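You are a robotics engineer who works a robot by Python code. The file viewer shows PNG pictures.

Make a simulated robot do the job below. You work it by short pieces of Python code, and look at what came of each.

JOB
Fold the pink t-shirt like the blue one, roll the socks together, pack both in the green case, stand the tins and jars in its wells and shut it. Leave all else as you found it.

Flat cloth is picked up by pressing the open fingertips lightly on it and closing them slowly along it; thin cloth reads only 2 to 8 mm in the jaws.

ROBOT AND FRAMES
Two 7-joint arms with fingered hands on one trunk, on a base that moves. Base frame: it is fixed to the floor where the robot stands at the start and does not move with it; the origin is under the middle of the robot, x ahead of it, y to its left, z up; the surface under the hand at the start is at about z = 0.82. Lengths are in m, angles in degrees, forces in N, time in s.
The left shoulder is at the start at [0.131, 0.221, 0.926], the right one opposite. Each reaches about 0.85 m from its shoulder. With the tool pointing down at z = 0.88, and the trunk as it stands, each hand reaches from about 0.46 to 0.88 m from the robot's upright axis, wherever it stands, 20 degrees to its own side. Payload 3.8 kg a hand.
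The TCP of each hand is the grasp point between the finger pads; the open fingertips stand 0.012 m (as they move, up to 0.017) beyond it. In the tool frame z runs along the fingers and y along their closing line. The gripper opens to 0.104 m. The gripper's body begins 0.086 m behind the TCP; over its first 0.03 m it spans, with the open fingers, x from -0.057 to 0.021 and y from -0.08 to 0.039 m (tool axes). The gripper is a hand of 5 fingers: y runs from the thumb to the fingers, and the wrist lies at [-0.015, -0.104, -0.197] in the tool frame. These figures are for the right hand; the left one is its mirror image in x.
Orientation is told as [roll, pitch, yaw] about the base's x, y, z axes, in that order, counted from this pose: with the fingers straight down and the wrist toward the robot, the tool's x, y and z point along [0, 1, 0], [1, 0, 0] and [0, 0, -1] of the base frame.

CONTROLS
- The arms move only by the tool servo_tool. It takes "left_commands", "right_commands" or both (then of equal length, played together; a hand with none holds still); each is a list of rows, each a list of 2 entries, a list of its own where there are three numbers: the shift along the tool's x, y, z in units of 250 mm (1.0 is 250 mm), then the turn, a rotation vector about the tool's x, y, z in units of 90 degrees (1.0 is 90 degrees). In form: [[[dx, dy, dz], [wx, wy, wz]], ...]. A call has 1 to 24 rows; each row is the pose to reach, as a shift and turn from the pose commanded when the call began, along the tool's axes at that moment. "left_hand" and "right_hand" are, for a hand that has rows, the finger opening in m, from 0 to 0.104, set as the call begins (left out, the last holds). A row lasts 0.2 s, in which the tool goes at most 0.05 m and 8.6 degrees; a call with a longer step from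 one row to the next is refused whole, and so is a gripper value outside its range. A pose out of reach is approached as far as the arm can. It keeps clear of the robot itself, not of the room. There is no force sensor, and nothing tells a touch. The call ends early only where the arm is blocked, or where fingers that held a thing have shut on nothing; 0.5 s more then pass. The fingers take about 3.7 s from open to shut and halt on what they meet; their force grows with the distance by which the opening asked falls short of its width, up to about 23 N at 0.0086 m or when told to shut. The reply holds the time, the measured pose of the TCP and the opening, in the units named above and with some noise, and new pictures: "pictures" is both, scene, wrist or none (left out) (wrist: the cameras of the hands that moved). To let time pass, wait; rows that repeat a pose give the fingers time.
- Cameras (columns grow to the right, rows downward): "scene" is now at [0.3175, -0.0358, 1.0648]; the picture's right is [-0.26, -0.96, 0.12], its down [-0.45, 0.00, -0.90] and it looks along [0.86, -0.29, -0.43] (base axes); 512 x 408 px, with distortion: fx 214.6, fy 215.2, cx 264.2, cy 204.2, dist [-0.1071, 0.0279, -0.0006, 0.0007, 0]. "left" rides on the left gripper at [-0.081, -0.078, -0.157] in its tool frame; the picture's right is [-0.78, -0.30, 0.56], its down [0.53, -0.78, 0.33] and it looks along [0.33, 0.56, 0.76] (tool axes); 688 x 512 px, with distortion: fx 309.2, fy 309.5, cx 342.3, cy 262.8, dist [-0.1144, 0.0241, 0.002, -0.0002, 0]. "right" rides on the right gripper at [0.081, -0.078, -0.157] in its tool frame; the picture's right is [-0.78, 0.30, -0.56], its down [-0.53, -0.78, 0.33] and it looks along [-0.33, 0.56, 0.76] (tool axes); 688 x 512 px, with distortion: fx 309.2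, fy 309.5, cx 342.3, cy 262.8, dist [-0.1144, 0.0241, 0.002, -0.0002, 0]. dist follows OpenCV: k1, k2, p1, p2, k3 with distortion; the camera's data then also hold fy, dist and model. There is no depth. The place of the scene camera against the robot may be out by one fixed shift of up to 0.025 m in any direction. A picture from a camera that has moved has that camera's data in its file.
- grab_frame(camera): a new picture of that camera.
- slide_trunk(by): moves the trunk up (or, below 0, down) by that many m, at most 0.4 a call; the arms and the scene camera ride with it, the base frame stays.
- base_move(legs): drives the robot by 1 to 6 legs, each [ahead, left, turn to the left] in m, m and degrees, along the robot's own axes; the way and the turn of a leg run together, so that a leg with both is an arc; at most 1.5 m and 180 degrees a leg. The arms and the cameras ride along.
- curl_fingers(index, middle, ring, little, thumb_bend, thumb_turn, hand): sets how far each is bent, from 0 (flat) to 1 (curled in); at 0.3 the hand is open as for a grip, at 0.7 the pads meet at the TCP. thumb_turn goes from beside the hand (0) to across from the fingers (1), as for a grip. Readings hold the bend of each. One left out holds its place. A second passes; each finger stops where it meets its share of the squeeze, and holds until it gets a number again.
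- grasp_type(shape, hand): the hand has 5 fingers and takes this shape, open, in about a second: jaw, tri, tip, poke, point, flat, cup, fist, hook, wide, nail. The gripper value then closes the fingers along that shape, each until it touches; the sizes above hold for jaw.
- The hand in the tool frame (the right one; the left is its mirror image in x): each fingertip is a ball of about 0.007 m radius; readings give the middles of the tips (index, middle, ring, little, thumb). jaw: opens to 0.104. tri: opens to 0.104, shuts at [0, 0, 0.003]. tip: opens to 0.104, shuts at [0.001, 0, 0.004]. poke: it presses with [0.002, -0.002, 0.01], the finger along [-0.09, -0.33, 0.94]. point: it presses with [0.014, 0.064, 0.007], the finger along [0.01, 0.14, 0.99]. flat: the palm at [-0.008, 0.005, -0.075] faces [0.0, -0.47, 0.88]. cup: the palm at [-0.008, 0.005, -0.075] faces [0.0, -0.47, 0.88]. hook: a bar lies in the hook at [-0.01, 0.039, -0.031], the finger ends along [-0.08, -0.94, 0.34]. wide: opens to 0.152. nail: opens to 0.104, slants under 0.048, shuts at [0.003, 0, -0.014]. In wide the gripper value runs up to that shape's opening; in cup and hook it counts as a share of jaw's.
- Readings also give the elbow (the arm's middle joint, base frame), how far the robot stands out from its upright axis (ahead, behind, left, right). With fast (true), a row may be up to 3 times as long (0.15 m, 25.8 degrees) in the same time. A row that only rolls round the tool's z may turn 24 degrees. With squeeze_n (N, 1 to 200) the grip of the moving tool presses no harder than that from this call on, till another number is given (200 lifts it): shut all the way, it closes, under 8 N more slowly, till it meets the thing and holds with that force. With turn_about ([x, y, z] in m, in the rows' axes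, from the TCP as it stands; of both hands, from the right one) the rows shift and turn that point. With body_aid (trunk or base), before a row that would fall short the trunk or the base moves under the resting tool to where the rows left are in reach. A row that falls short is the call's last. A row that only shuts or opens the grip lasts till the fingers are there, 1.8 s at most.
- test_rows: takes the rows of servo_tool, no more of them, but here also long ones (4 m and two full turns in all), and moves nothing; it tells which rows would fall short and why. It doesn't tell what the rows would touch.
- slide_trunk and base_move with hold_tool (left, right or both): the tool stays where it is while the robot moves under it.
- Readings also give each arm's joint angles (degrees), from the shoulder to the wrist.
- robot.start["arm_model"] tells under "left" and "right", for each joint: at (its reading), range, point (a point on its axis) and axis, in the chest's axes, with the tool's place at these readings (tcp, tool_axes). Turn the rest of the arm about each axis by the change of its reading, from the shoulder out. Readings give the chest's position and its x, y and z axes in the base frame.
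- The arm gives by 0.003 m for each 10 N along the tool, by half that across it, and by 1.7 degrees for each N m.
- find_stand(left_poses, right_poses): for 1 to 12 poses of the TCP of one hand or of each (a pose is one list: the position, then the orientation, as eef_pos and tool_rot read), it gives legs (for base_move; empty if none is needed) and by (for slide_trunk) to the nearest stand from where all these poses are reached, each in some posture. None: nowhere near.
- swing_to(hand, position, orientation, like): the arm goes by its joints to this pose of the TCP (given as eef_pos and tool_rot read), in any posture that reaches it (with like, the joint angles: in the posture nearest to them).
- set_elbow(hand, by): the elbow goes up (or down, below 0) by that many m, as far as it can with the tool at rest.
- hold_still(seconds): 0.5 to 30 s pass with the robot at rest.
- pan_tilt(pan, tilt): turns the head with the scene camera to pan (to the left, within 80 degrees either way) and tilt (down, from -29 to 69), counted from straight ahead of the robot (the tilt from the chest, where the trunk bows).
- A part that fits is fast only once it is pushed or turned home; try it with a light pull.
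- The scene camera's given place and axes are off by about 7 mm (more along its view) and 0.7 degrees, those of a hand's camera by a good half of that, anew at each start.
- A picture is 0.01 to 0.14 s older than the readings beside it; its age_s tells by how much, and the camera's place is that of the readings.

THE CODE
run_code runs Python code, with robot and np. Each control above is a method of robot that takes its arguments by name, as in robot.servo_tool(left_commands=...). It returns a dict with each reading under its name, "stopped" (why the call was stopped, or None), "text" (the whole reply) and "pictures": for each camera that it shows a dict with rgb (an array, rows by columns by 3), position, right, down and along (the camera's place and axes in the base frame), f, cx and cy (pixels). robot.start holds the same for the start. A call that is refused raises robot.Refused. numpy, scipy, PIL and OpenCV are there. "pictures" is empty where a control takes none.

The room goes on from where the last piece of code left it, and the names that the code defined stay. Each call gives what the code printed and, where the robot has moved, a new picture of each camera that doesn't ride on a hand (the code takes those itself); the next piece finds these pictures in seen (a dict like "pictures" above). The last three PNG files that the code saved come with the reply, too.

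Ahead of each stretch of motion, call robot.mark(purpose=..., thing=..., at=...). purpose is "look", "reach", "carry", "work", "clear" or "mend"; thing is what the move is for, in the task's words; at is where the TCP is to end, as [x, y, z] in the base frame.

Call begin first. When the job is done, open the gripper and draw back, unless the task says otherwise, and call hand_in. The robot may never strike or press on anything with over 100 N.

Request:
begin()

```text
The code runs in /workdir/runs/start0.
time_s: 0.0
left_eef_pos: [0.4454, 0.1441, 0.9691]
left_tool_rot: [0.1, -0.2, -0.3]
left_finger_gap: 0.1036
left_shape: jaw
left_bend: [0.3, 0.3, 0.3, 0.3, 0.3, 0.97]
left_fingertips: [[-0.0069, 0.0574, 0.0031], [0.0107, 0.0587, 0.0037], [0.0281, 0.0592, 0.0001], [0.0438, 0.0572, -0.0191], [0.0001, -0.0591, 0.0017]]
left_joint angles: [126.3, 50.6, -49.8, 128.4, 88.5, -114.9, 71.4]
left_elbow: [0.3269, 0.4319, 0.9829]
right_eef_pos: [0.4751, -0.1965, 1.0383]
right_tool_rot: [-0.5, 0.3, 0.0]
right_finger_gap: 0.1036
right_shape: jaw
right_bend: [0.3, 0.3, 0.3, 0.3, 0.3, 0.97]
right_fingertips: [[0.006, 0.0585, 0.0028], [-0.0113, 0.0588, 0.0039], [-0.0282, 0.0589, -0.0001], [-0.043, 0.0568, -0.0193], [-0.0003, -0.0595, 0.0025]]
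right_joint angles: [137.0, 53.5, -54.1, 112.9, 90.4, -115.4, 56.3]
right_elbow: [0.304, -0.4419, 1.0133]
trunk travel left (down, up): [-0.042, 0.414]
robot x, y, heading: [-0.0003, 0.0029, 0.1]
stands out: [0.55, 0.32, 0.51, 0.52]
chest position: [0.0951, -0.0001, 0.943]
chest axes: [[0.9025, 0.0, -0.4306], [0.0, 1.0, 0.0], [0.4306, 0.0, 0.9025]]
head pan, tilt: [-16.8, 1.0]
at 0 s; pictures: scene
```

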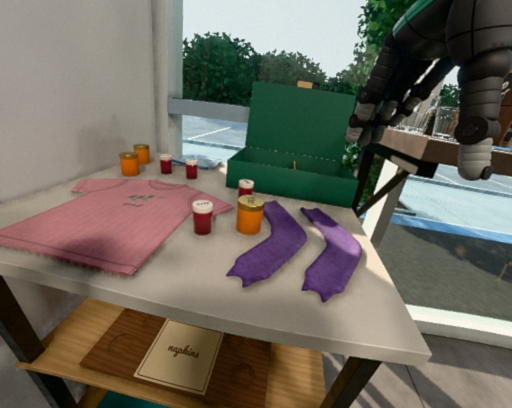

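```python
from PIL import Image
import cv2, json
print(robot.start.keys())
for k,v in robot.start.items():
    if k not in ('pictures','text'): print(k, v)
def save(p,name,scale=1):
    im=Image.fromarray(p['rgb'])
    if scale!=1: im=im.resize((int(im.width*scale),int(im.height*scale)),Image.LANCZOS)
    im.save(name)
P={}
for c in ['scene','left','right']:
    r=robot.grab_frame(camera=c)
    p=r['pictures'][c]
    P[c]=p
    print(c,{k:v for k,v in p.items() if k!='rgb'})
    save(p,c+'0.png',2.5 if c=='scene' else 1.8)
```

```text
dict_keys(['stopped', 'text', 'time_s', 'left_eef_pos', 'left_tool_rot', 'left_finger_gap', 'left_shape', 'left_bend', 'left_fingertips', 'left_joint angles', 'left_elbow', 'right_eef_pos', 'right_tool_rot', 'right_finger_gap', 'right_shape', 'right_bend', 'right_fingertips', 'right_joint angles', 'right_elbow', 'trunk travel left (down, up)', 'robot x, y, heading', 'stands out', 'chest position', 'chest axes', 'head pan, tilt', 'pictures', 'arm_model'])
stopped None
time_s 0.0
left_eef_pos [0.4454, 0.1441, 0.9691]
left_tool_rot [0.1, -0.2, -0.3]
left_finger_gap 0.1036
left_shape jaw
left_bend [0.3, 0.3, 0.3, 0.3, 0.3, 0.97]
left_fingertips [[-0.0069, 0.0574, 0.0031], [0.0107, 0.0587, 0.0037], [0.0281, 0.0592, 0.0001], [0.0438, 0.0572, -0.0191], [0.0001, -0.0591, 0.0017]]
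left_joint angles [126.3, 50.6, -49.8, 128.4, 88.5, -114.9, 71.4]
left_elbow [0.3269, 0.4319, 0.9829]
right_eef_pos [0.4751, -0.1965, 1.0383]
right_tool_rot [-0.5, 0.3, 0.0]
right_finger_gap 0.1036
right_shape jaw
right_bend [0.3, 0.3, 0.3, 0.3, 0.3, 0.97]
right_fingertips [[0.006, 0.0585, 0.0028], [-0.0113, 0.0588, 0.0039], [-0.0282, 0.0589, -0.0001], [-0.043, 0.0568, -0.0193], [-0.0003, -0.0595, 0.0025]]
right_joint angles [137.0, 53.5, -54.1, 112.9, 90.4, -115.4, 56.3]
right_elbow [0.304, -0.4419, 1.0133]
trunk travel left (down, up) [-0.042, 0.414]
robot x, y, heading [-0.0003, 0.0029, 0.1]
stands out [0.55, 0.32, 0.51, 0.52]
chest position [0.0951, -0.0001, 0.943]
chest axes [[0.9025, 0.0, -0.4306], [0.0, 1.0, 0.0], [0.4306, 0.0, 0.9025]]
head pan, tilt [-16.8, 1.0]
arm_model {'left': {'at': [126.32, 50.59, -49.79, 128.45, 88.46, -114.91, 71.39], 'range': [[-66.0, 170.0], [-23.0, 147.0], [-147.0, 147.0], [2.0, 144.0], [-164.0, 164.0], [-115.0, 115.0], [-172.0, 172.0]], 'point': [[0.0396, 0.1521, 0.0001], [0.0396, 0.2211, 0.0001], [0.0844, 0.2888, 0.0331], [0.1916, 0.4324, 0.1357], [0.1794, 0.3511, 0.2073], [0.1247, 0.1592, 0.3071], [0.1736, 0.1591, 0.2819]], 'axis': [[0.0, -1.0, 0.0], [-0.5926, 0.0, 0.8055], [-0.5114, -0.7726, -0.3762], [0.8543, -0.4098, -0.3197], [0.2453, 0.8602, -0.4471], [-0.435, -0.3145, -0.8437], [-0.8891, 0.0019, 0.4577]], 'slides': [False, False, False, False, False, False, False], 'tcp': [0.3045, 0.144, 0.1748], 'tool_axes': [[0.0039, 1.0, 0.0034], [0.9006, -0.005, 0.4346], [0.4346, 0.0014, -0.9006]]}, 'right': {'at': [136.95, 53.52, -54.14, 112.93, 90.36, -115.38, 56.31], 'range': [[-66.0, 170.0], [-23.0, 147.0], [-147.0, 147.0], [2.0, 144.0], [-164.0, 164.0], [-115.0, 115.0], [-172.0, 172.0]], 'point': [[0.0396, -0.1521, 0.0001], [0.0396,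 -0.2211, 0.0001], [0.0751, -0.2915, 0.0382], [0.1585, -0.4417, 0.153], [0.1547, -0.3786, 0.2418], [0.1228, -0.2097, 0.384], [0.1715, -0.2101, 0.3584]], 'axis': [[0.0, -1.0, 0.0], [0.7311, 0.0, -0.6823], [0.4056, -0.8041, 0.4346], [-0.9139, -0.3483, 0.2086], [-0.143, 0.757, 0.6376], [0.3856, -0.5507, 0.7403], [0.8848, -0.0067, -0.4659]], 'slides': [False, False, False, False, False, False, False], 'tcp': [0.3015, -0.1964, 0.25], 'tool_axes': [[0.0038, 1.0, -0.0073], [0.9046, -0.0003, 0.4263], [0.4262, -0.0082, -0.9046]]}}
scene {'position': array([ 0.3175, -0.0358,  1.0648]), 'right': array([-0.2614, -0.9571,  0.1247]), 'down': array([-0.4451,  0.0049, -0.8955]), 'along': array([ 0.8565, -0.2896, -0.4273]), 'f': 214.6, 'cx': 264.2, 'cy': 204.2, 'fy': 215.2, 'dist': array([-0.1071,  0.0279, -0.0006,  0.0007,  0.    ]), 'model': 'radial', 'age_s': 0.089}
left {'position': array([0.3664, 0.0641, 1.1266]), 'right': array([-0.2977, -0.7738, -0.5591]), 'down': array([-0.7729,  0.5391, -0.3346]), 'along': array([ 0.5603,  0.3325, -0.7586]), 'f': 309.2, 'cx': 342.3, 'cy': 262.8, 'fy': 309.5, 'dist': array([-0.1144,  0.0241,  0.002 , -0.0002,  0.    ]), 'model': 'radial', 'age_s': 0.093}
right {'position': array([ 0.3977, -0.1128,  1.194 ]), 'right': array([ 0.2991, -0.7715,  0.5615]), 'down': array([-0.7787, -0.5375, -0.3238]), 'along': array([ 0.5516, -0.3404, -0.7615]), 'f': 309.2, 'cx': 342.3, 'cy': 262.8, 'fy': 309.5, 'dist': array([-0.1144,  0.0241,  0.002 , -0.0002,  0.    ]), 'model': 'radial', 'age_s': 0.106}
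at 0 s; pictures: scene0.png, left0.png, right0.png
```

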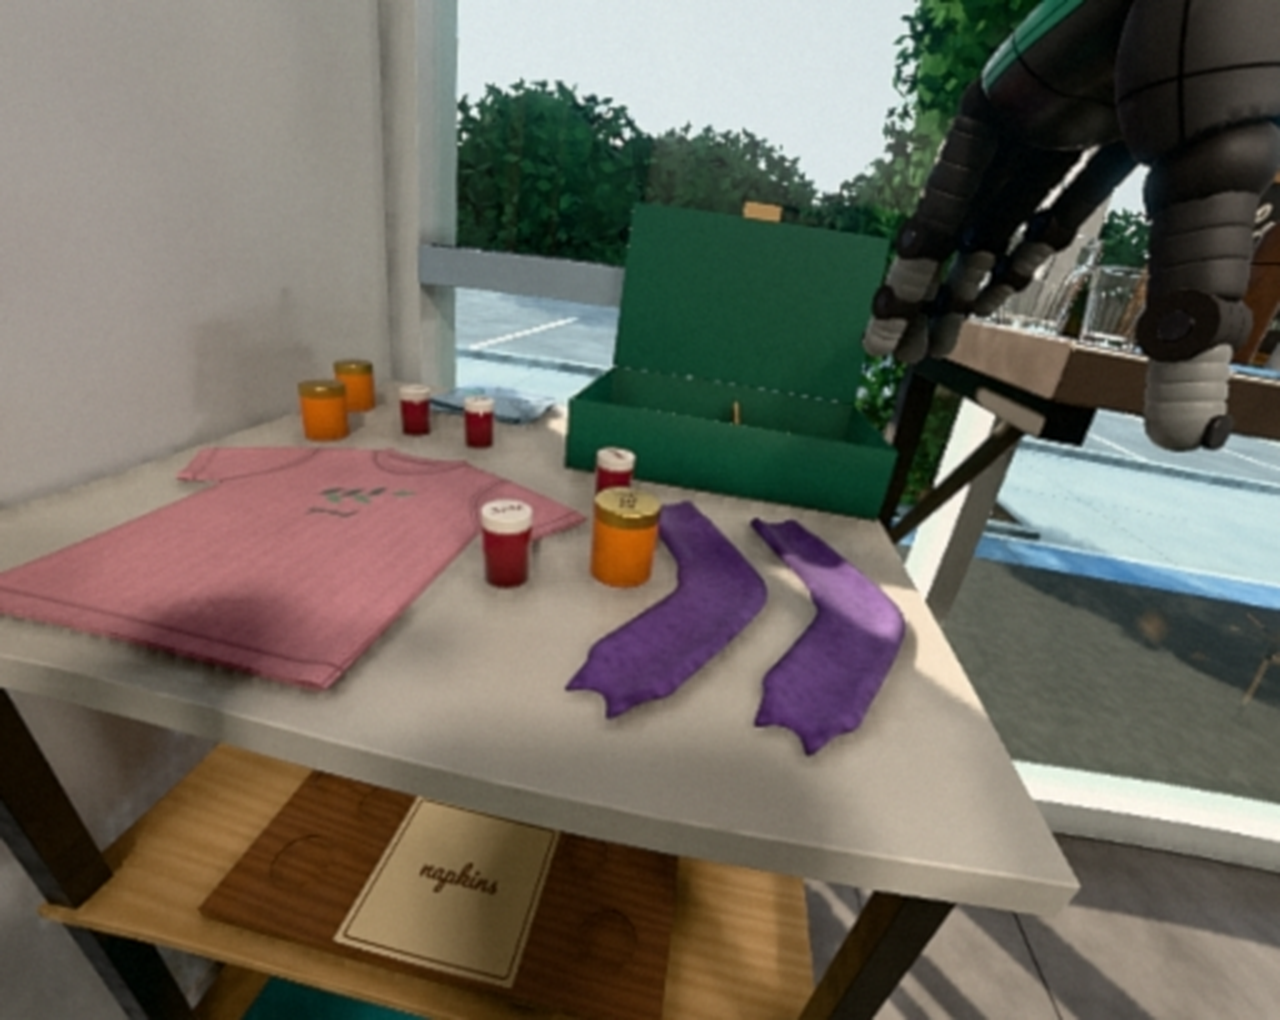

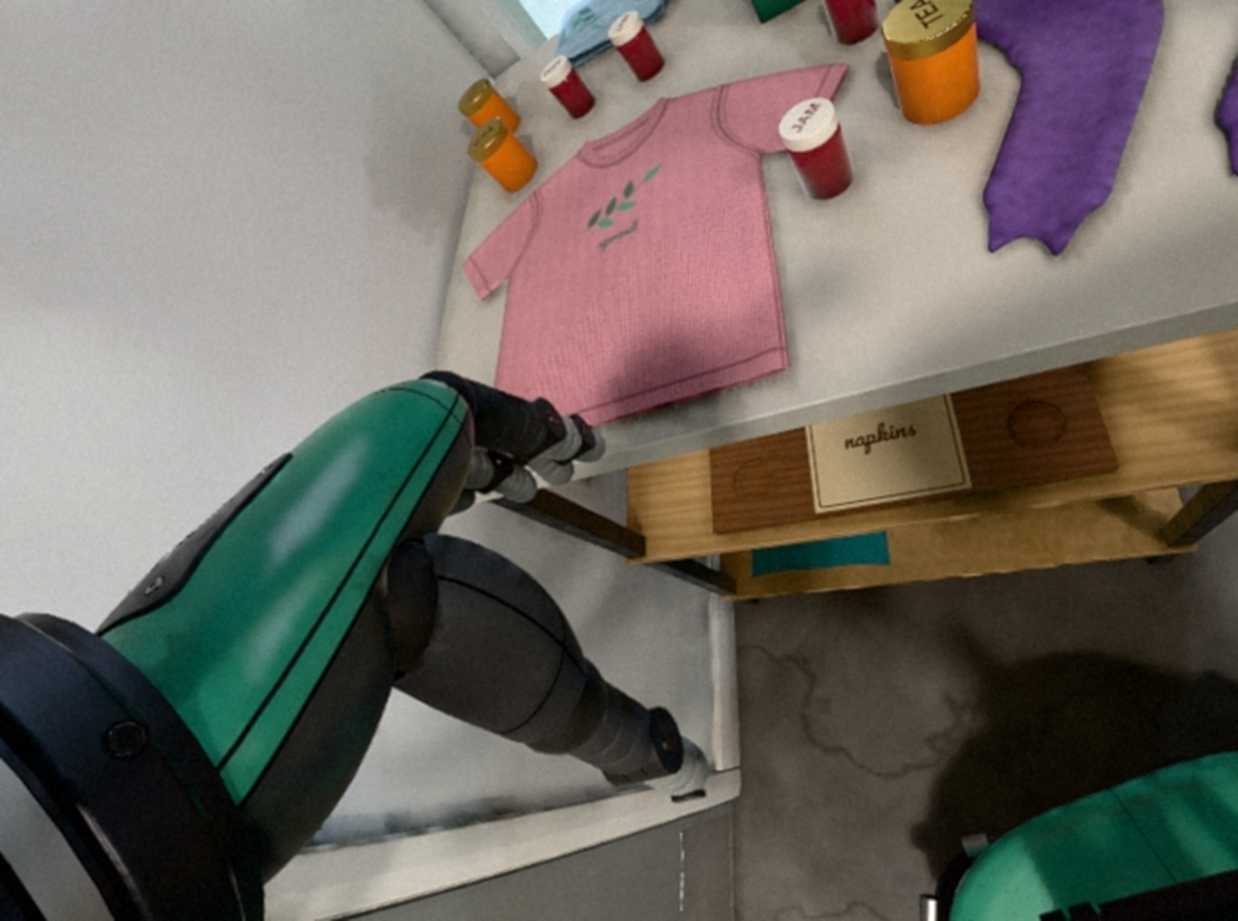

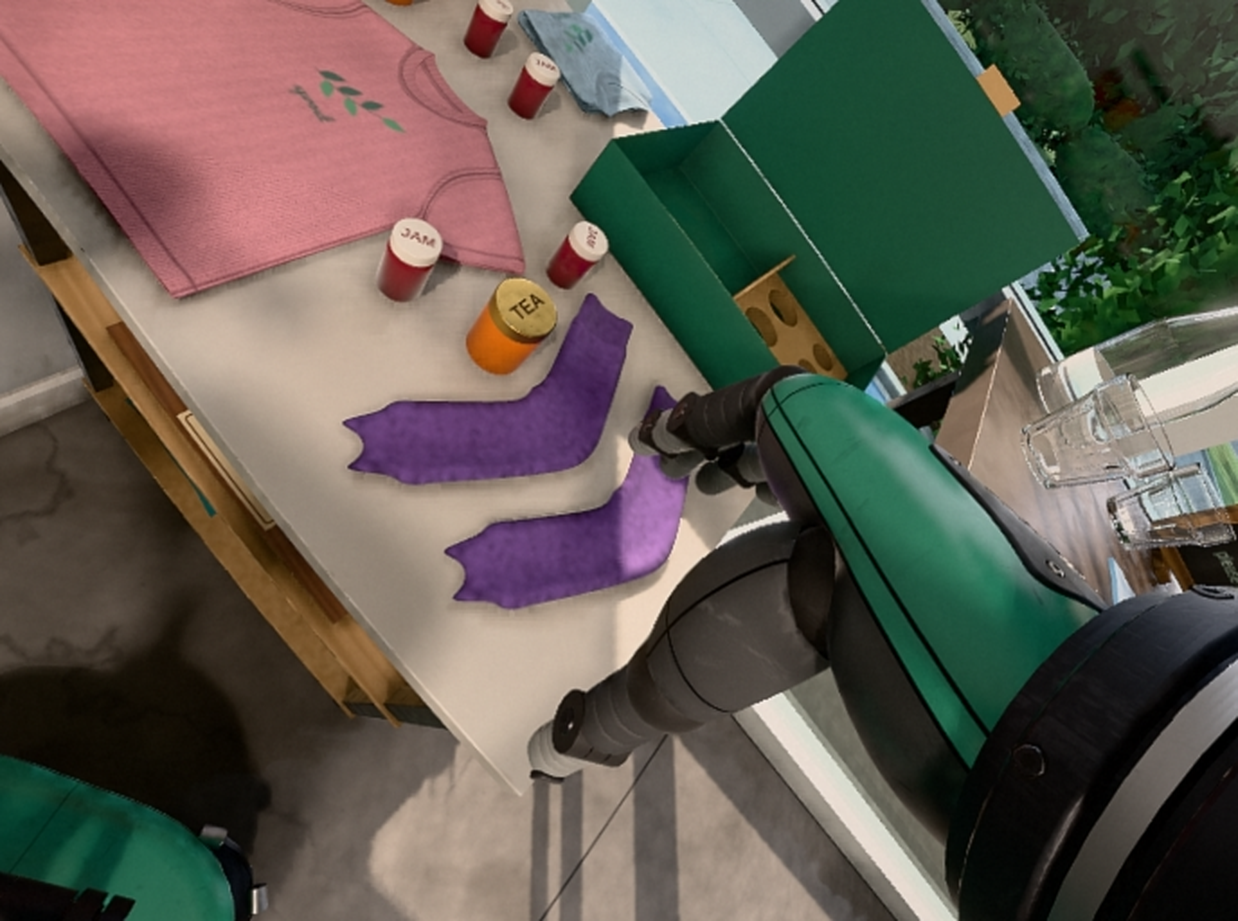

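```python
from scipy.spatial.transform import Rotation as Rot
from PIL import ImageDraw
def Kof(p): return np.array([[p['f'],0,p['cx']],[0,p['fy'],p['cy']],[0,0,1.]])
def Rof(p): return np.array([p['right'],p['down'],p['along']])
def proj(p,X):
    X=np.asarray(X,float); sh=X.shape[:-1]; X=X.reshape(-1,3)
    c=(X-p['position'])@Rof(p).T
    z=np.where(c[:,2]>1e-3,c[:,2],np.nan)
    x=c[:,0]/z;y=c[:,1]/z
    k1,k2,p1,p2,k3=p['dist']
    r2=x*x+y*y
    f=1+k1*r2+k2*r2*r2+k3*r2**3
    xd=x*f+2*p1*x*y+p2*(r2+2*x*x); yd=y*f+p1*(r2+2*y*y)+2*p2*x*y
    u=p['f']*xd+p['cx']; v=p['fy']*yd+p['cy']
    bad=~(r2<4.5)
    u[bad]=-1e4;v[bad]=-1e4
    return np.stack([u,v],-1).reshape(*sh,2)
def ray(p,uv):
    n=cv2.undistortPointsIter(np.array([[uv]],float),Kof(p),np.array(p['dist']),None,None,(cv2.TERM_CRITERIA_COUNT|cv2.TERM_CRITERIA_EPS,100,1e-9))[0,0]
    d=Rof(p).T@np.array([n[0],n[1],1.]); return d/np.linalg.norm(d)
def onz(p,uv,z):
    d=ray(p,uv); return p['position']+d*(z-p['position'][2])/d[2]
def tri(*obs):
    A=np.zeros((3,3));b=np.zeros(3);L=[]
    for p,uv in obs:
        d=ray(p,uv);M=np.eye(3)-np.outer(d,d);A+=M;b+=M@p['position'];L.append((M,p['position']))
    X=np.linalg.solve(A,b)
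    return X.round(4),[round(float(np.linalg.norm(M@(X-o))),4) for M,o in L]
def ortho(p,z,xr=(0.4,1.25),yr=(-0.5,0.75),res=0.001,grid=0.05,name=None):
    xs=np.arange(xr[1],xr[0],-res); ys=np.arange(yr[1],yr[0],-res)
    Xg,Yg=np.meshgrid(xs,ys,indexing='ij')
    uv=proj(p,np.stack([Xg,Yg,np.full_like(Xg,z)],-1)).astype(np.float32)
    im=cv2.remap(p['rgb'],uv[...,0],uv[...,1],cv2.INTER_CUBIC)
    if grid:
        ov=im.copy()
        for x in np.arange(np.ceil(xr[0]/grid-1e-6)*grid,xr[1],grid):
            r=int(round((xr[1]-x)/res)); cv2.line(ov,(0,r),(im.shape[1],r),(255,255,0),1)
        for y in np.arange(np.ceil(yr[0]/grid-1e-6)*grid,yr[1],grid):
            c=int(round((yr[1]-y)/res)); cv2.line(ov,(c,0),(c,im.shape[0]),(255,255,0),1)
        im=cv2.addWeighted(im,0.75,ov,0.25,0)
        for x in np.arange(np.ceil(xr[0]/grid-1e-6)*grid,xr[1],grid):
            r=int(round((xr[1]-x)/res)); cv2.putText(im,'%.2f'%x,(2,r-2),0,0.4,(255,255,0),1)
        for y in np.arange(np.ceil(yr[0]/grid-1e-6)*grid,yr[1],grid):
            c=int(round((yr[1]-y)/res)); cv2.putText(im,'%.2f'%y,(c+1,12),0,0.4,(255,255,0),1)
    if name: Image.fromarray(im).save(name)
    return im
def crop(p,box,scale,name,ticks=True,gamma=1.0):
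    a=p['rgb']
    if gamma!=1: a=(255*(a/255.)**gamma).astype(np.uint8)
    im=Image.fromarray(a).crop(box); im=im.resize((int(im.width*scale),int(im.height*scale)),Image.BICUBIC)
    if ticks:
        d=ImageDraw.Draw(im); st=10 if scale>=5 else 20
        for u in range((box[0]//st+1)*st,box[2],st):
            x=(u-box[0]+.5)*scale; d.line([(x,0),(x,6)],fill=(255,255,0)); d.text((x-8,7),str(u),fill=(255,255,0))
        for v in range((box[1]//st+1)*st,box[3],st):
            y=(v-box[1]+.5)*scale; d.line([(0,y),(6,y)],fill=(255,255,0)); d.text((8,y-5),str(v),fill=(255,255,0))
    im.save(name)
S,Lp,Rp=P['scene'],P['left'],P['right']
print('hem R',tri((S,(329/2.5,687/2.5)),(Lp,(788/1.8,368/1.8)),(Rp,(176/1.8,298/1.8))))
print('sleeve R',tri((S,(584/2.5,519/2.5)),(Lp,(848/1.8,65/1.8)),(Rp,(524/1.8,274/1.8))))
print('sock1 tip',tri((S,(566/2.5,688/2.5)),(Lp,(990/1.8,251/1.8)),(Rp,(343/1.8,423/1.8))))
print('sock1 tip2',tri((S,(610/2.5,717/2.5)),(Lp,(1058/1.8,254/1.8)),(Rp,(348/1.8,466/1.8))))
print('jam',tri((S,(507/2.5,510/2.5)),(Lp,(806/1.8,118/1.8)),(Rp,(416/1.8,238/1.8))))
print('tea',tri((S,(627/2.5,500/2.5)),(Lp,(927/1.8,12/1.8)),(Rp,(526/1.8,306/1.8))))
for c in P: ortho(P[c],0.82,name='o_'+c+'.png')
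```

```text
hem R (array([0.5856, 0.0613, 0.8145]), [0.0057, 0.0024, 0.0036])
sleeve R (array([ 0.7959, -0.1199,  0.8188]), [0.0024, 0.002, 0.0006])
sock1 tip (array([ 0.5749, -0.0761,  0.8115]), [0.002, 0.0017, 0.0011])
sock1 tip2 (array([ 0.547 , -0.0976,  0.8135]), [0.0032, 0.0018, 0.0038])
jam (array([ 0.6966, -0.0422,  0.8775]), [0.0013, 0.0012, 0.0006])
tea (array([ 0.6985, -0.1344,  0.8851]), [0.001, 0.0007, 0.0017])
at 0 s; pictures: o_scene.png, o_left.png, o_right.png
```

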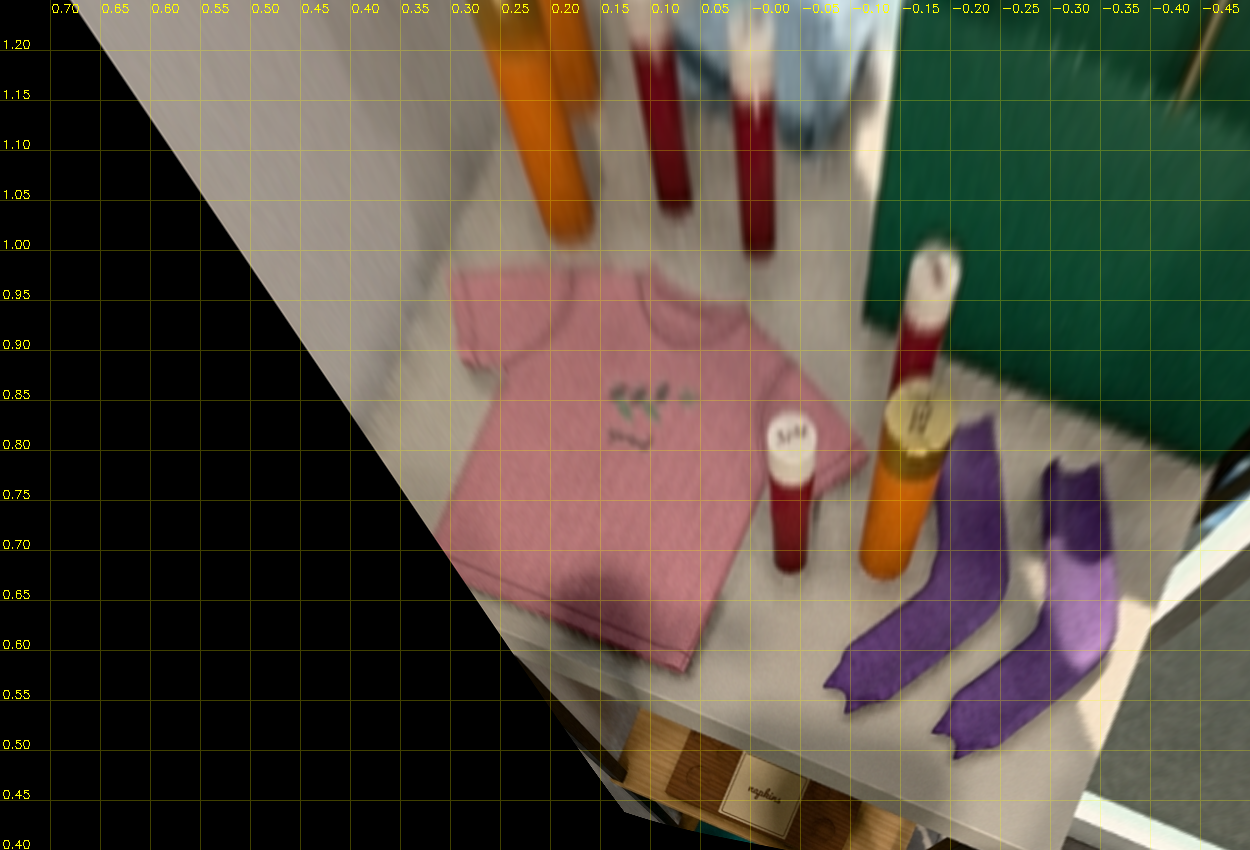

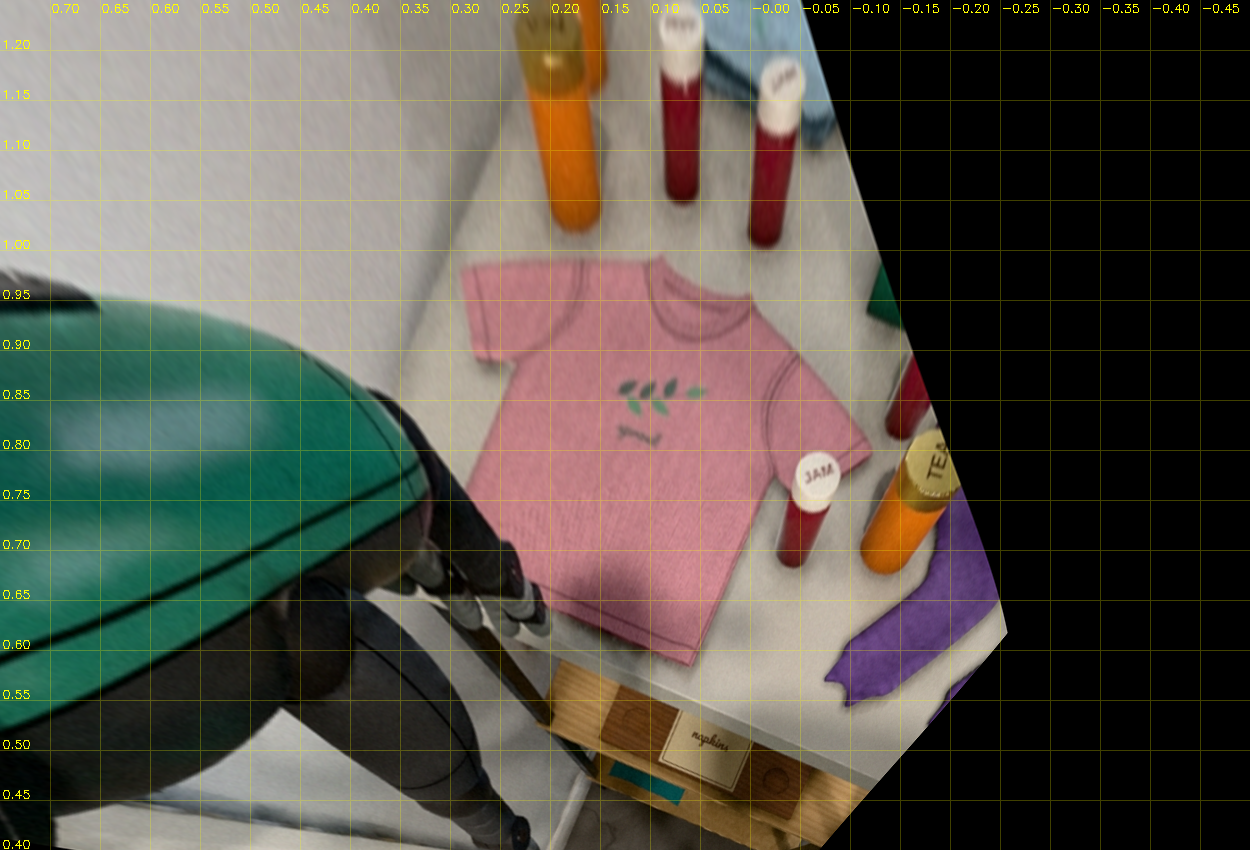

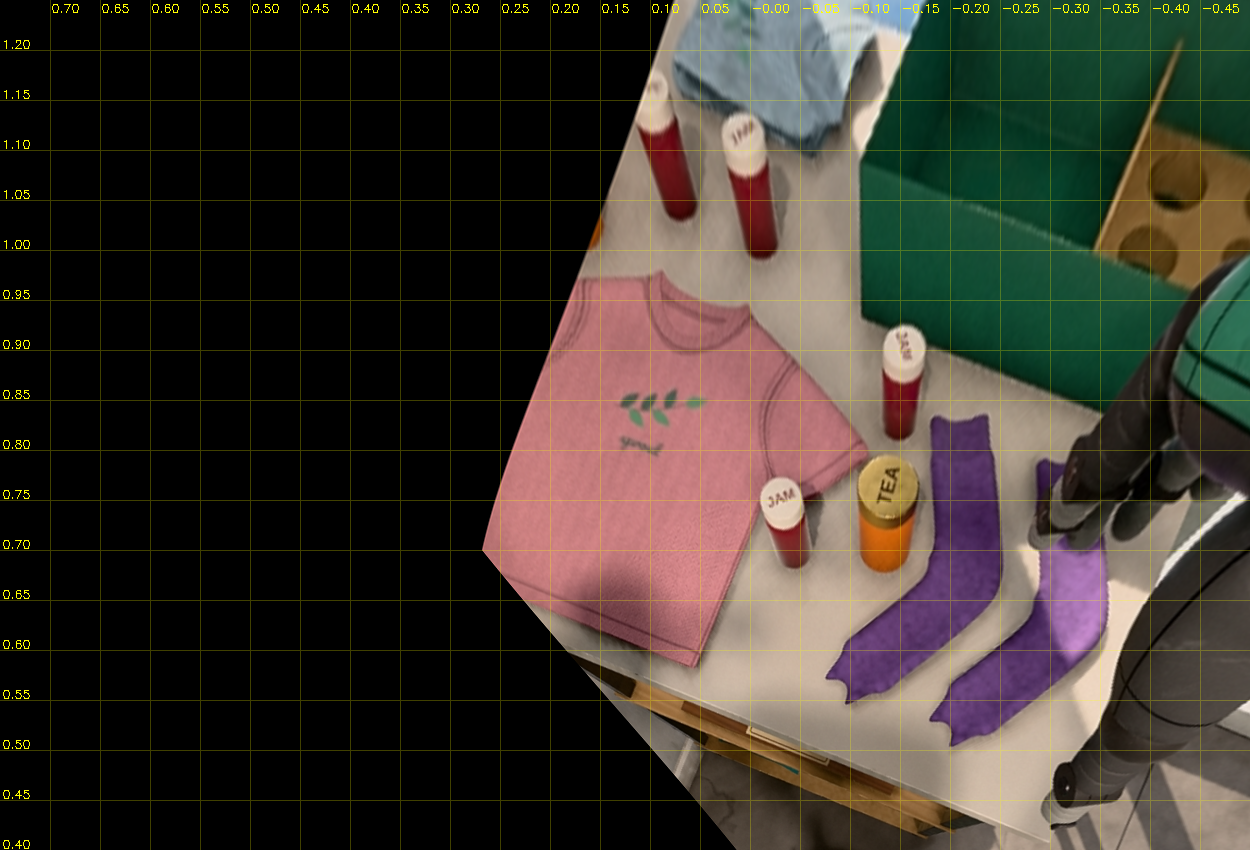

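```python
crop(Rp,(260,0,400,90),9,'a.png')
crop(Rp,(300,50,520,240),6,'b.png',gamma=0.7)
crop(Lp,(280,0,400,60),9,'c.png')
```

```text
at 0 s; pictures: a.png, b.png, c.png
```

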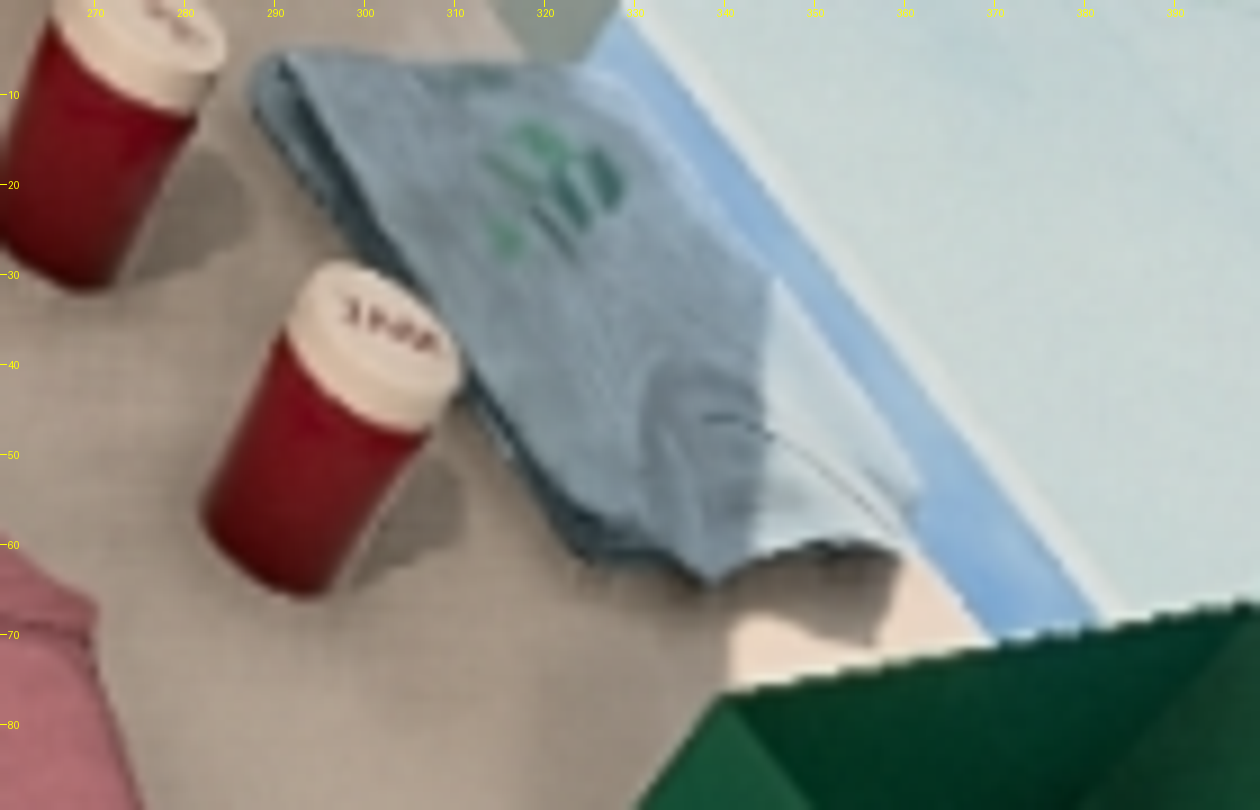

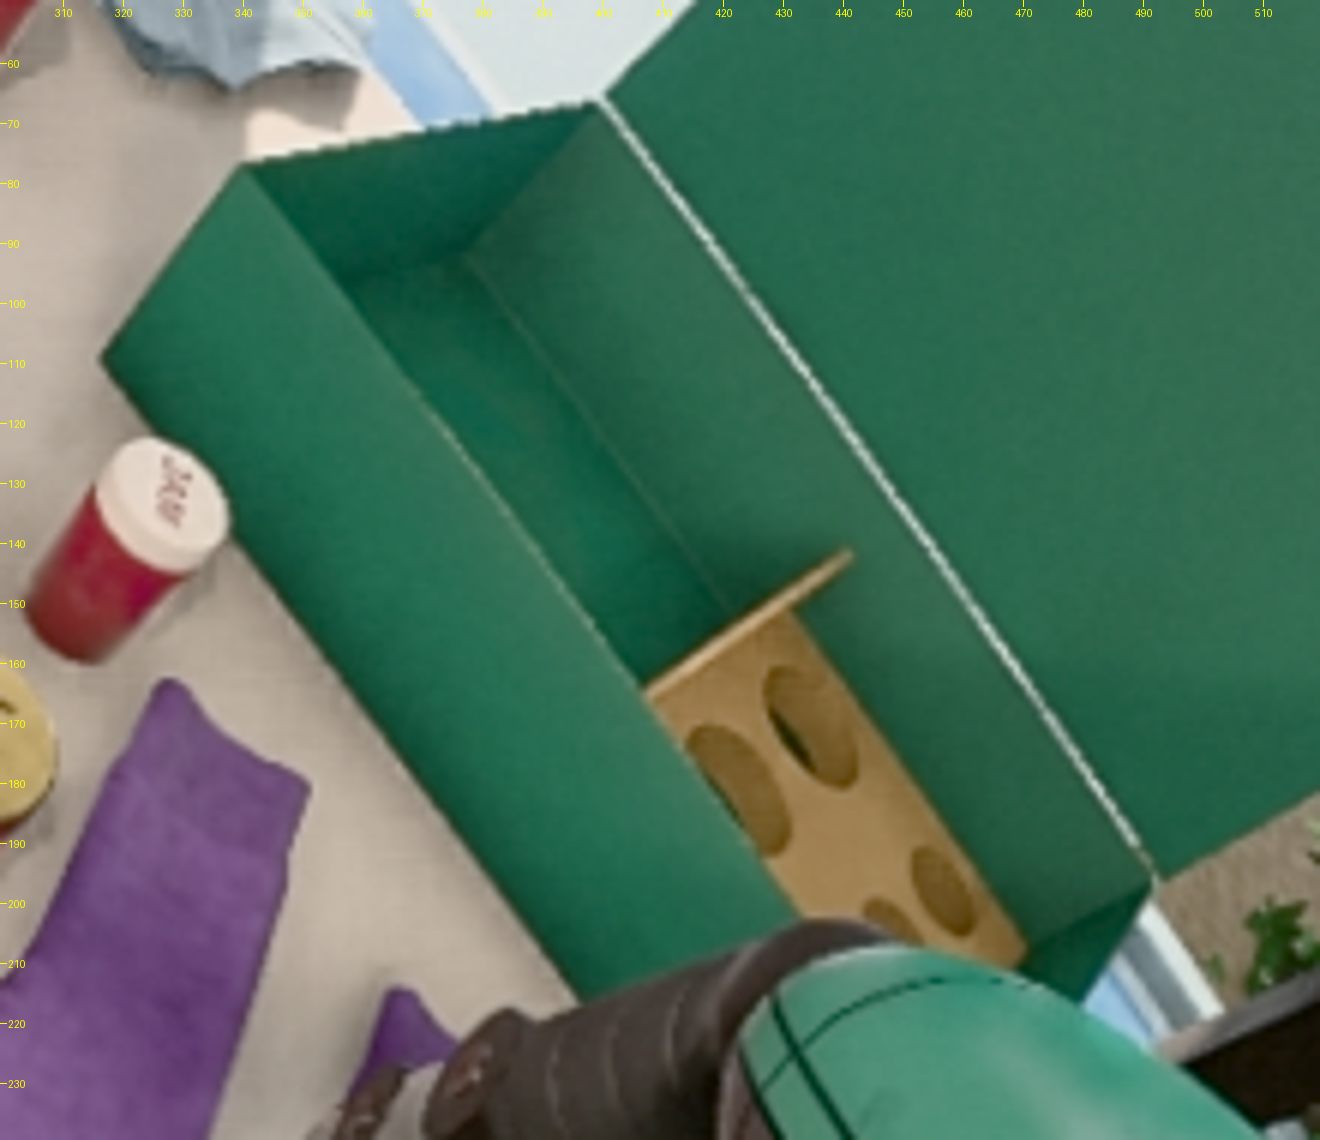

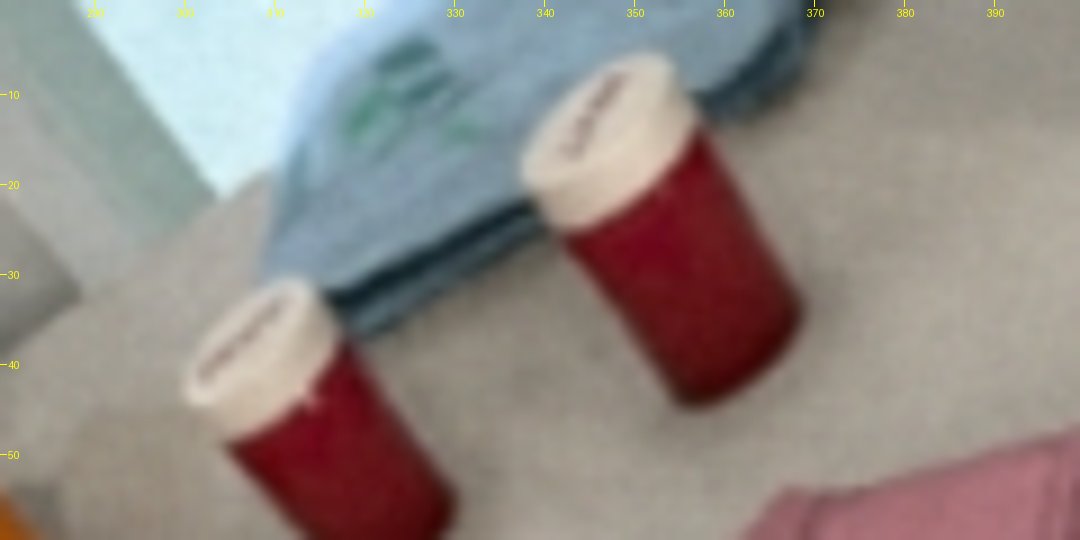

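```python
TH=np.radians(-21.5)
def B2T(p):
    p=np.asarray(p,float); c,s=np.cos(TH),np.sin(TH)
    return np.stack([c*p[...,0]+s*p[...,1],-s*p[...,0]+c*p[...,1],p[...,2]],-1)
def T2B(p):
    p=np.asarray(p,float); c,s=np.cos(TH),np.sin(TH)
    return np.stack([c*p[...,0]-s*p[...,1],s*p[...,0]+c*p[...,1],p[...,2]],-1)
np.set_printoptions(precision=4,suppress=True,linewidth=160)
for uv in [(280,935),(500,862),(738,797)]:
    print('wall floor',B2T(onz(Lp,np.array(uv)/1.8,0)))
for uv in [(0,440),(85,400)]:
    print('wall floor R',B2T(onz(Rp,np.array(uv)/1.8,0)))
for uv in [(620,455),(900,383),(1230,300)]:
    print('front edge',B2T(onz(Lp,np.array(uv)/1.8,0.815)))
for uv in [(520,793),(300,520),(60,225)]:
    print('front edge R',B2T(onz(Rp,np.array(uv)/1.8,0.815)))
for uv in [(435,360),(455,250),(475,160)]:
    print('left edge',B2T(onz(Lp,np.array(uv)/1.8,0.815)))
def t3(*o):
    X,e=tri(*o); return B2T(X),e
print('case FL top',t3((S,(568/2.5,402/2.5)),(Rp,(339.5,76.5))))
print('case FL bot',t3((S,(566/2.5,465/2.5)),(Rp,(316,109))))
print('case BL top',t3((S,(614/2.5,366/2.5)),(Rp,(399,66))))
print('case BR top',t3((S,(855/2.5,403/2.5)),(Rp,(492,197))))
print('lid TR',t3((S,(889/2.5,239/2.5)),(Rp,(1083/1.8,241/1.8))))
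print('tab',t3((S,(762/2.5,211/2.5)),(Rp,(998/1.8,91/1.8))))
print('side table corner',t3((S,(945/2.5,322/2.5)),(Rp,(1010/1.8,300/1.8))))
crop(S,(300,60,512,260),6,'a.png',gamma=0.7)
```

```text
wall floor [-0.4184  2.274  -0.    ]
wall floor [-0.0391  1.2912  0.    ]
wall floor [0.1578 0.6672 0.    ]
wall floor R [0.386  0.6247 0.    ]
wall floor R [0.5224 0.6305 0.    ]
front edge [0.4953 0.402  0.815 ]
front edge [0.4914 0.2065 0.815 ]
front edge [0.4883 0.0521 0.815 ]
front edge R [ 0.4913 -0.1293  0.815 ]
front edge R [0.4997 0.1003 0.815 ]
front edge R [0.4941 0.3409 0.815 ]
left edge [0.6801 0.6539 0.815 ]
left edge [0.8506 0.6555 0.815 ]
left edge [1.0259 0.6517 0.815 ]
case FL top (array([0.9184, 0.2415, 0.8977]), [0.0025, 0.0025])
case FL bot (array([0.9052, 0.2357, 0.8232]), [0.0018, 0.0018])
case BL top (array([1.1347, 0.2303, 0.9063]), [0.0052, 0.0052])
case BR top (array([ 1.1306, -0.1384,  0.9074]), [0.0082, 0.0082])
lid TR (array([ 1.1894, -0.1424,  1.1423]), [0.0084, 0.0084])
tab (array([1.1584, 0.0468, 1.15  ]), [0.006, 0.006])
side table corner (array([ 0.8903, -0.1132,  1.0766]), [0.0427, 0.0427])
at 0 s; pictures: a.png
```

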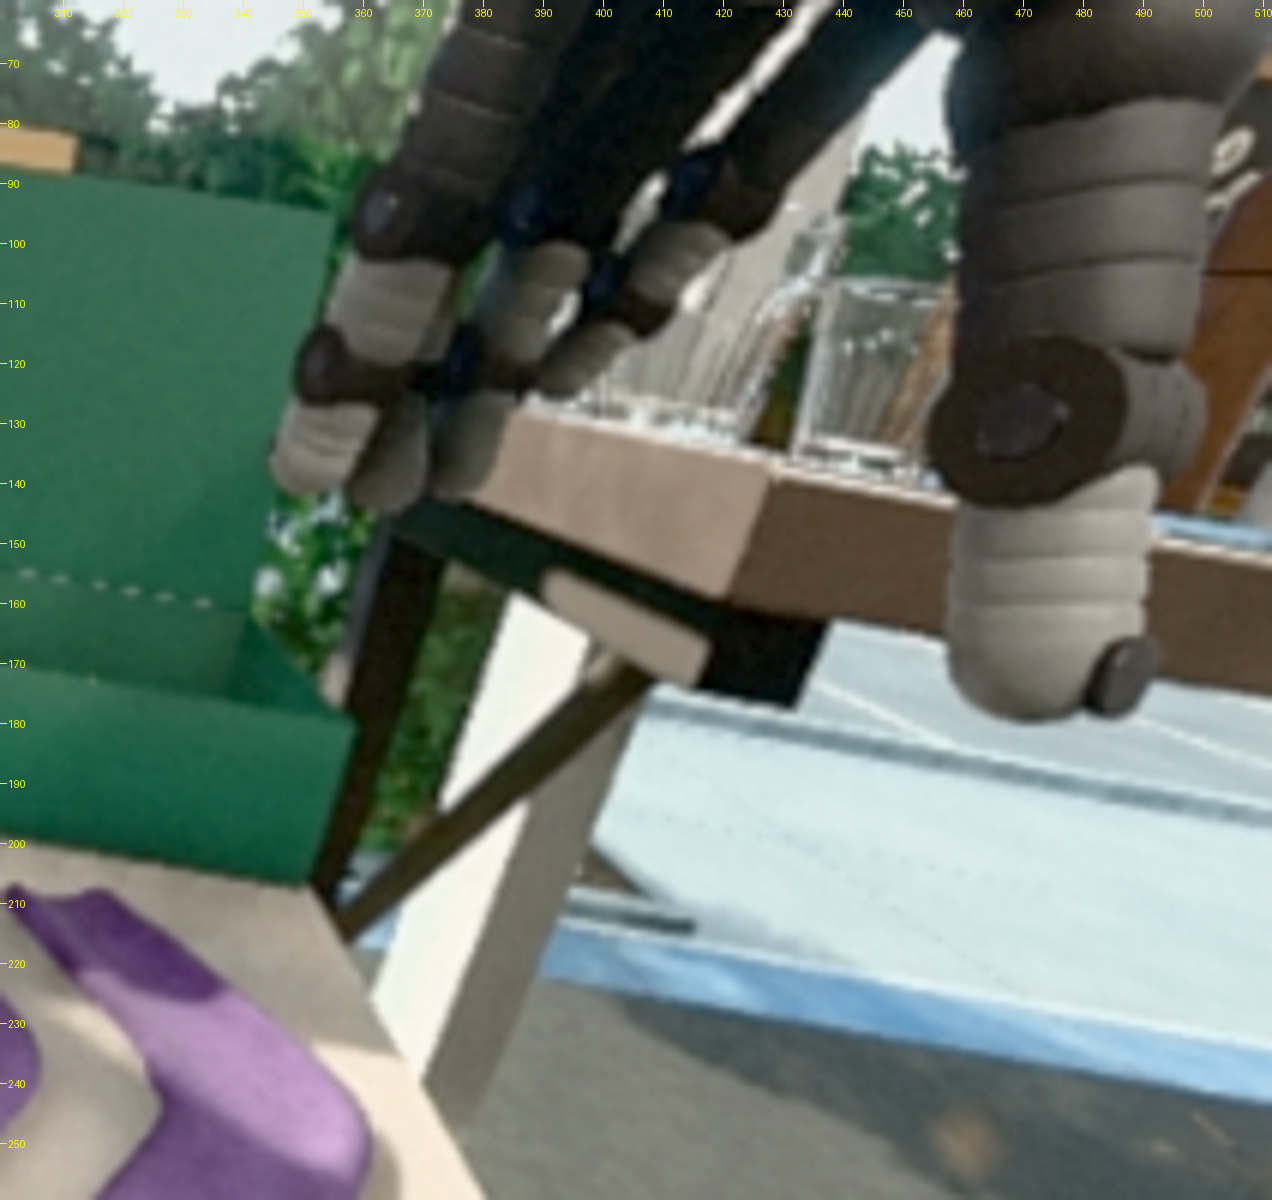

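```python
R0=np.array([[0,1,0],[1,0,0],[0,0,-1.]]).T
def rpy2R(rpy): return Rot.from_euler('xyz',rpy,degrees=True).as_matrix()@R0
def R2rpy(R): return Rot.from_matrix(R@R0.T).as_euler('xyz',degrees=True)
AM=robot.start['arm_model']
def fk(side,q):
    m=AM[side]; R=np.eye(3); t=np.zeros(3); pts=[];axs=[]
    for i in range(7):
        a=np.array(m['axis'][i]); p=np.array(m['point'][i])
        pts.append(R@p+t); axs.append(R@a)
        Ri=Rot.from_rotvec(a/np.linalg.norm(a)*np.radians(q[i]-m['at'][i])).as_matrix()
        t=R@(p-Ri@p)+t; R=R@Ri
    return R@np.array(m['tcp'])+t, R@np.array(m['tool_axes']).T, np.array(pts), np.array(axs)
def chest(r): return np.array(r['chest position']),np.array(r['chest axes']).T
st=robot.start
cp,cR=chest(st)
for s in ['left','right']:
    p,R,pts,ax=fk(s,st[s+'_joint angles'])
    print(s,cR@p+cp,R2rpy(cR@R)); print(pts@cR.T+cp)
    p,R,pts,ax=fk(s,np.zeros(7)); print('zero',p,'\n',R,'\n',np.c_[pts,ax])
def pose(u,v,z,r=0,p=0,y=0):
    R=Rot.from_euler('z',TH).as_matrix()@rpy2R([r,p,y])
    return list(T2B([u,v,z]))+list(R2rpy(R))
print(robot.find_stand(left_poses=[pose(.55,.55,.83),pose(.85,.55,.83)],right_poses=[pose(.55,.28,.83),pose(.85,.28,.83)]))
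print(robot.find_stand(right_poses=[pose(1.0,.6,.87,0,-30,20)]))
```

```text
left [0.4453 0.1439 0.9695] [ 0.0404 -0.1742 -0.2604]
[[0.1309 0.152  0.926 ]
 [0.1309 0.221  0.926 ]
 [0.1855 0.2887 0.9365]
 [0.3264 0.4323 0.9829]
 [0.3464 0.3511 1.0528]
 [0.3402 0.1592 1.1665]
 [0.3734 0.1591 1.1227]]
zero [ 0.0047  0.2062 -0.8404] 
 [[ 0.0002  0.7989 -0.6014]
 [ 1.     -0.0002  0.0002]
 [-0.     -0.6014 -0.7989]] 
 [[ 0.0396  0.1521  0.0001  0.     -1.      0.    ]
 [ 0.0396  0.2211  0.0001  1.      0.      0.0004]
 [ 0.0397  0.2211 -0.0875 -0.0004  0.      1.    ]
 [ 0.0693  0.2212 -0.2919 -0.0002 -1.      0.    ]
 [ 0.0398  0.2212 -0.3968 -0.0004  0.      1.    ]
 [ 0.0399  0.2212 -0.6199 -0.0003 -1.      0.    ]
 [ 0.0399  0.2212 -0.675  -0.0005  0.      1.    ]]
right [ 0.4746 -0.1964  1.0393] [-0.4472  0.2463  0.0155]
[[ 0.1309 -0.1522  0.926 ]
 [ 0.1309 -0.2212  0.926 ]
 [ 0.1793 -0.2916  0.9452]
 [ 0.304  -0.4417  1.013 ]
 [ 0.3387 -0.3787  1.0949]
 [ 0.3709 -0.2099  1.2371]
 [ 0.4039 -0.2102  1.193 ]]
zero [ 0.0048 -0.2062 -0.8404] 
 [[-0.      0.7989 -0.6015]
 [ 1.     -0.     -0.0001]
 [-0.0001 -0.6014 -0.7989]] 
 [[ 0.0396 -0.1521  0.0001  0.     -1.      0.    ]
 [ 0.0396 -0.2211  0.0001 -1.      0.     -0.0005]
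 [ 0.0397 -0.2211 -0.0875  0.0005 -0.0001 -1.    ]
 [ 0.0694 -0.2211 -0.292  -0.     -1.      0.    ]
 [ 0.0399 -0.2212 -0.3969  0.0005 -0.0001 -1.    ]
 [ 0.04   -0.2211 -0.62    0.0001 -1.      0.0001]
 [ 0.04   -0.2212 -0.675   0.0004 -0.     -1.    ]]
{'stopped': None, 'text': 'legs: [[0.225, 0.15, 0.0], [0.0, 0.0, -15.0]]\nby: 0.1', 'legs': [[0.225, 0.15, 0.0], [0.0, 0.0, -15.0]], 'by': 0.1, 'pictures': {}}
{'stopped': None, 'text': 'legs: [[0.3, 0.225, 0.0], [0.0, 0.0, 15.0]]\nby: 0.0', 'legs': [[0.3, 0.225, 0.0], [0.0, 0.0, 15.0]], 'by': 0.0, 'pictures': {}}
at 0 s; pictures: scene
```

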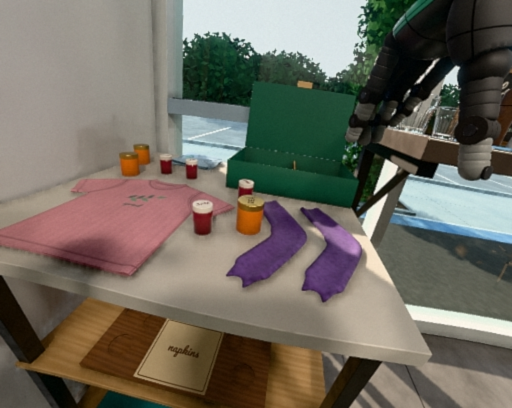

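```python
def show(r,keys=None):
    for k,v in r.items():
        if k in('text','pictures','arm_model'): continue
        if 'fingertips' in k or 'shape' in k: continue
        print(k,v)
robot.mark(purpose='look',thing='table with t-shirts, socks, tins, jars and case',at=[0.475,-0.197,1.34])
r=robot.slide_trunk(by=0.30); show(r)
```

```text
stopped None
time_s 4.4
left_eef_pos [0.4464, 0.1441, 1.2677]
left_tool_rot [0.0, -0.4, -0.3]
left_finger_gap 0.1036
left_bend [0.3, 0.3, 0.3, 0.3, 0.3, 0.97]
left_joint angles [85.4, 43.0, -46.9, 116.3, 65.3, -110.6, 56.4]
left_elbow [0.2489, 0.4049, 1.264]
right_eef_pos [0.4757, -0.1965, 1.3371]
right_tool_rot [-0.4, 0.6, 0.1]
right_finger_gap 0.1036
right_bend [0.3, 0.3, 0.3, 0.3, 0.3, 0.97]
right_joint angles [93.8, 42.4, -44.5, 101.0, 67.3, -113.2, 43.4]
right_elbow [0.2489, -0.4027, 1.299]
trunk travel left (down, up) [-0.342, 0.114]
robot x, y, heading [-0.0003, 0.0029, 0.1]
stands out [0.55, 0.32, 0.48, 0.48]
chest position [-0.0186, 0.0001, 1.2717]
chest axes [[0.9993, 0.0, -0.0365], [0.0, 1.0, -0.0001], [0.0365, 0.0001, 0.9993]]
head pan, tilt [-16.8, 1.0]
at 4 s; pictures: scene
```

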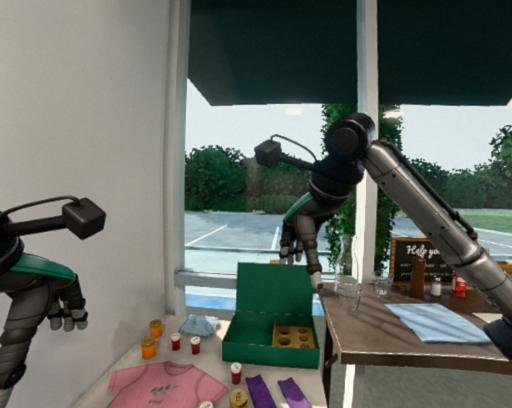

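```python
S1a=seen['scene']
r=robot.pan_tilt(pan=-8,tilt=38)
S1=r['pictures']['scene']; print({k:v for k,v in S1.items() if k!='rgb'})
L1=robot.grab_frame(camera='left')['pictures']['left']
R1=robot.grab_frame(camera='right')['pictures']['right']
save(S1,'a.png',2.5); save(L1,'b.png',1.8); save(R1,'c.png',1.8)
```

```text
{'position': array([ 0.1263, -0.0157,  1.3932]), 'right': array([-0.1399, -0.9902,  0.005 ]), 'down': array([-0.6377,  0.0862, -0.7655]), 'along': array([ 0.7575, -0.1103, -0.6434]), 'f': 214.6, 'cx': 264.2, 'cy': 204.2, 'fy': 215.2, 'dist': array([-0.1071,  0.0279, -0.0006,  0.0007,  0.    ]), 'model': 'radial', 'age_s': 0.091}
at 6 s; pictures: scene, a.png, b.png, c.png
```

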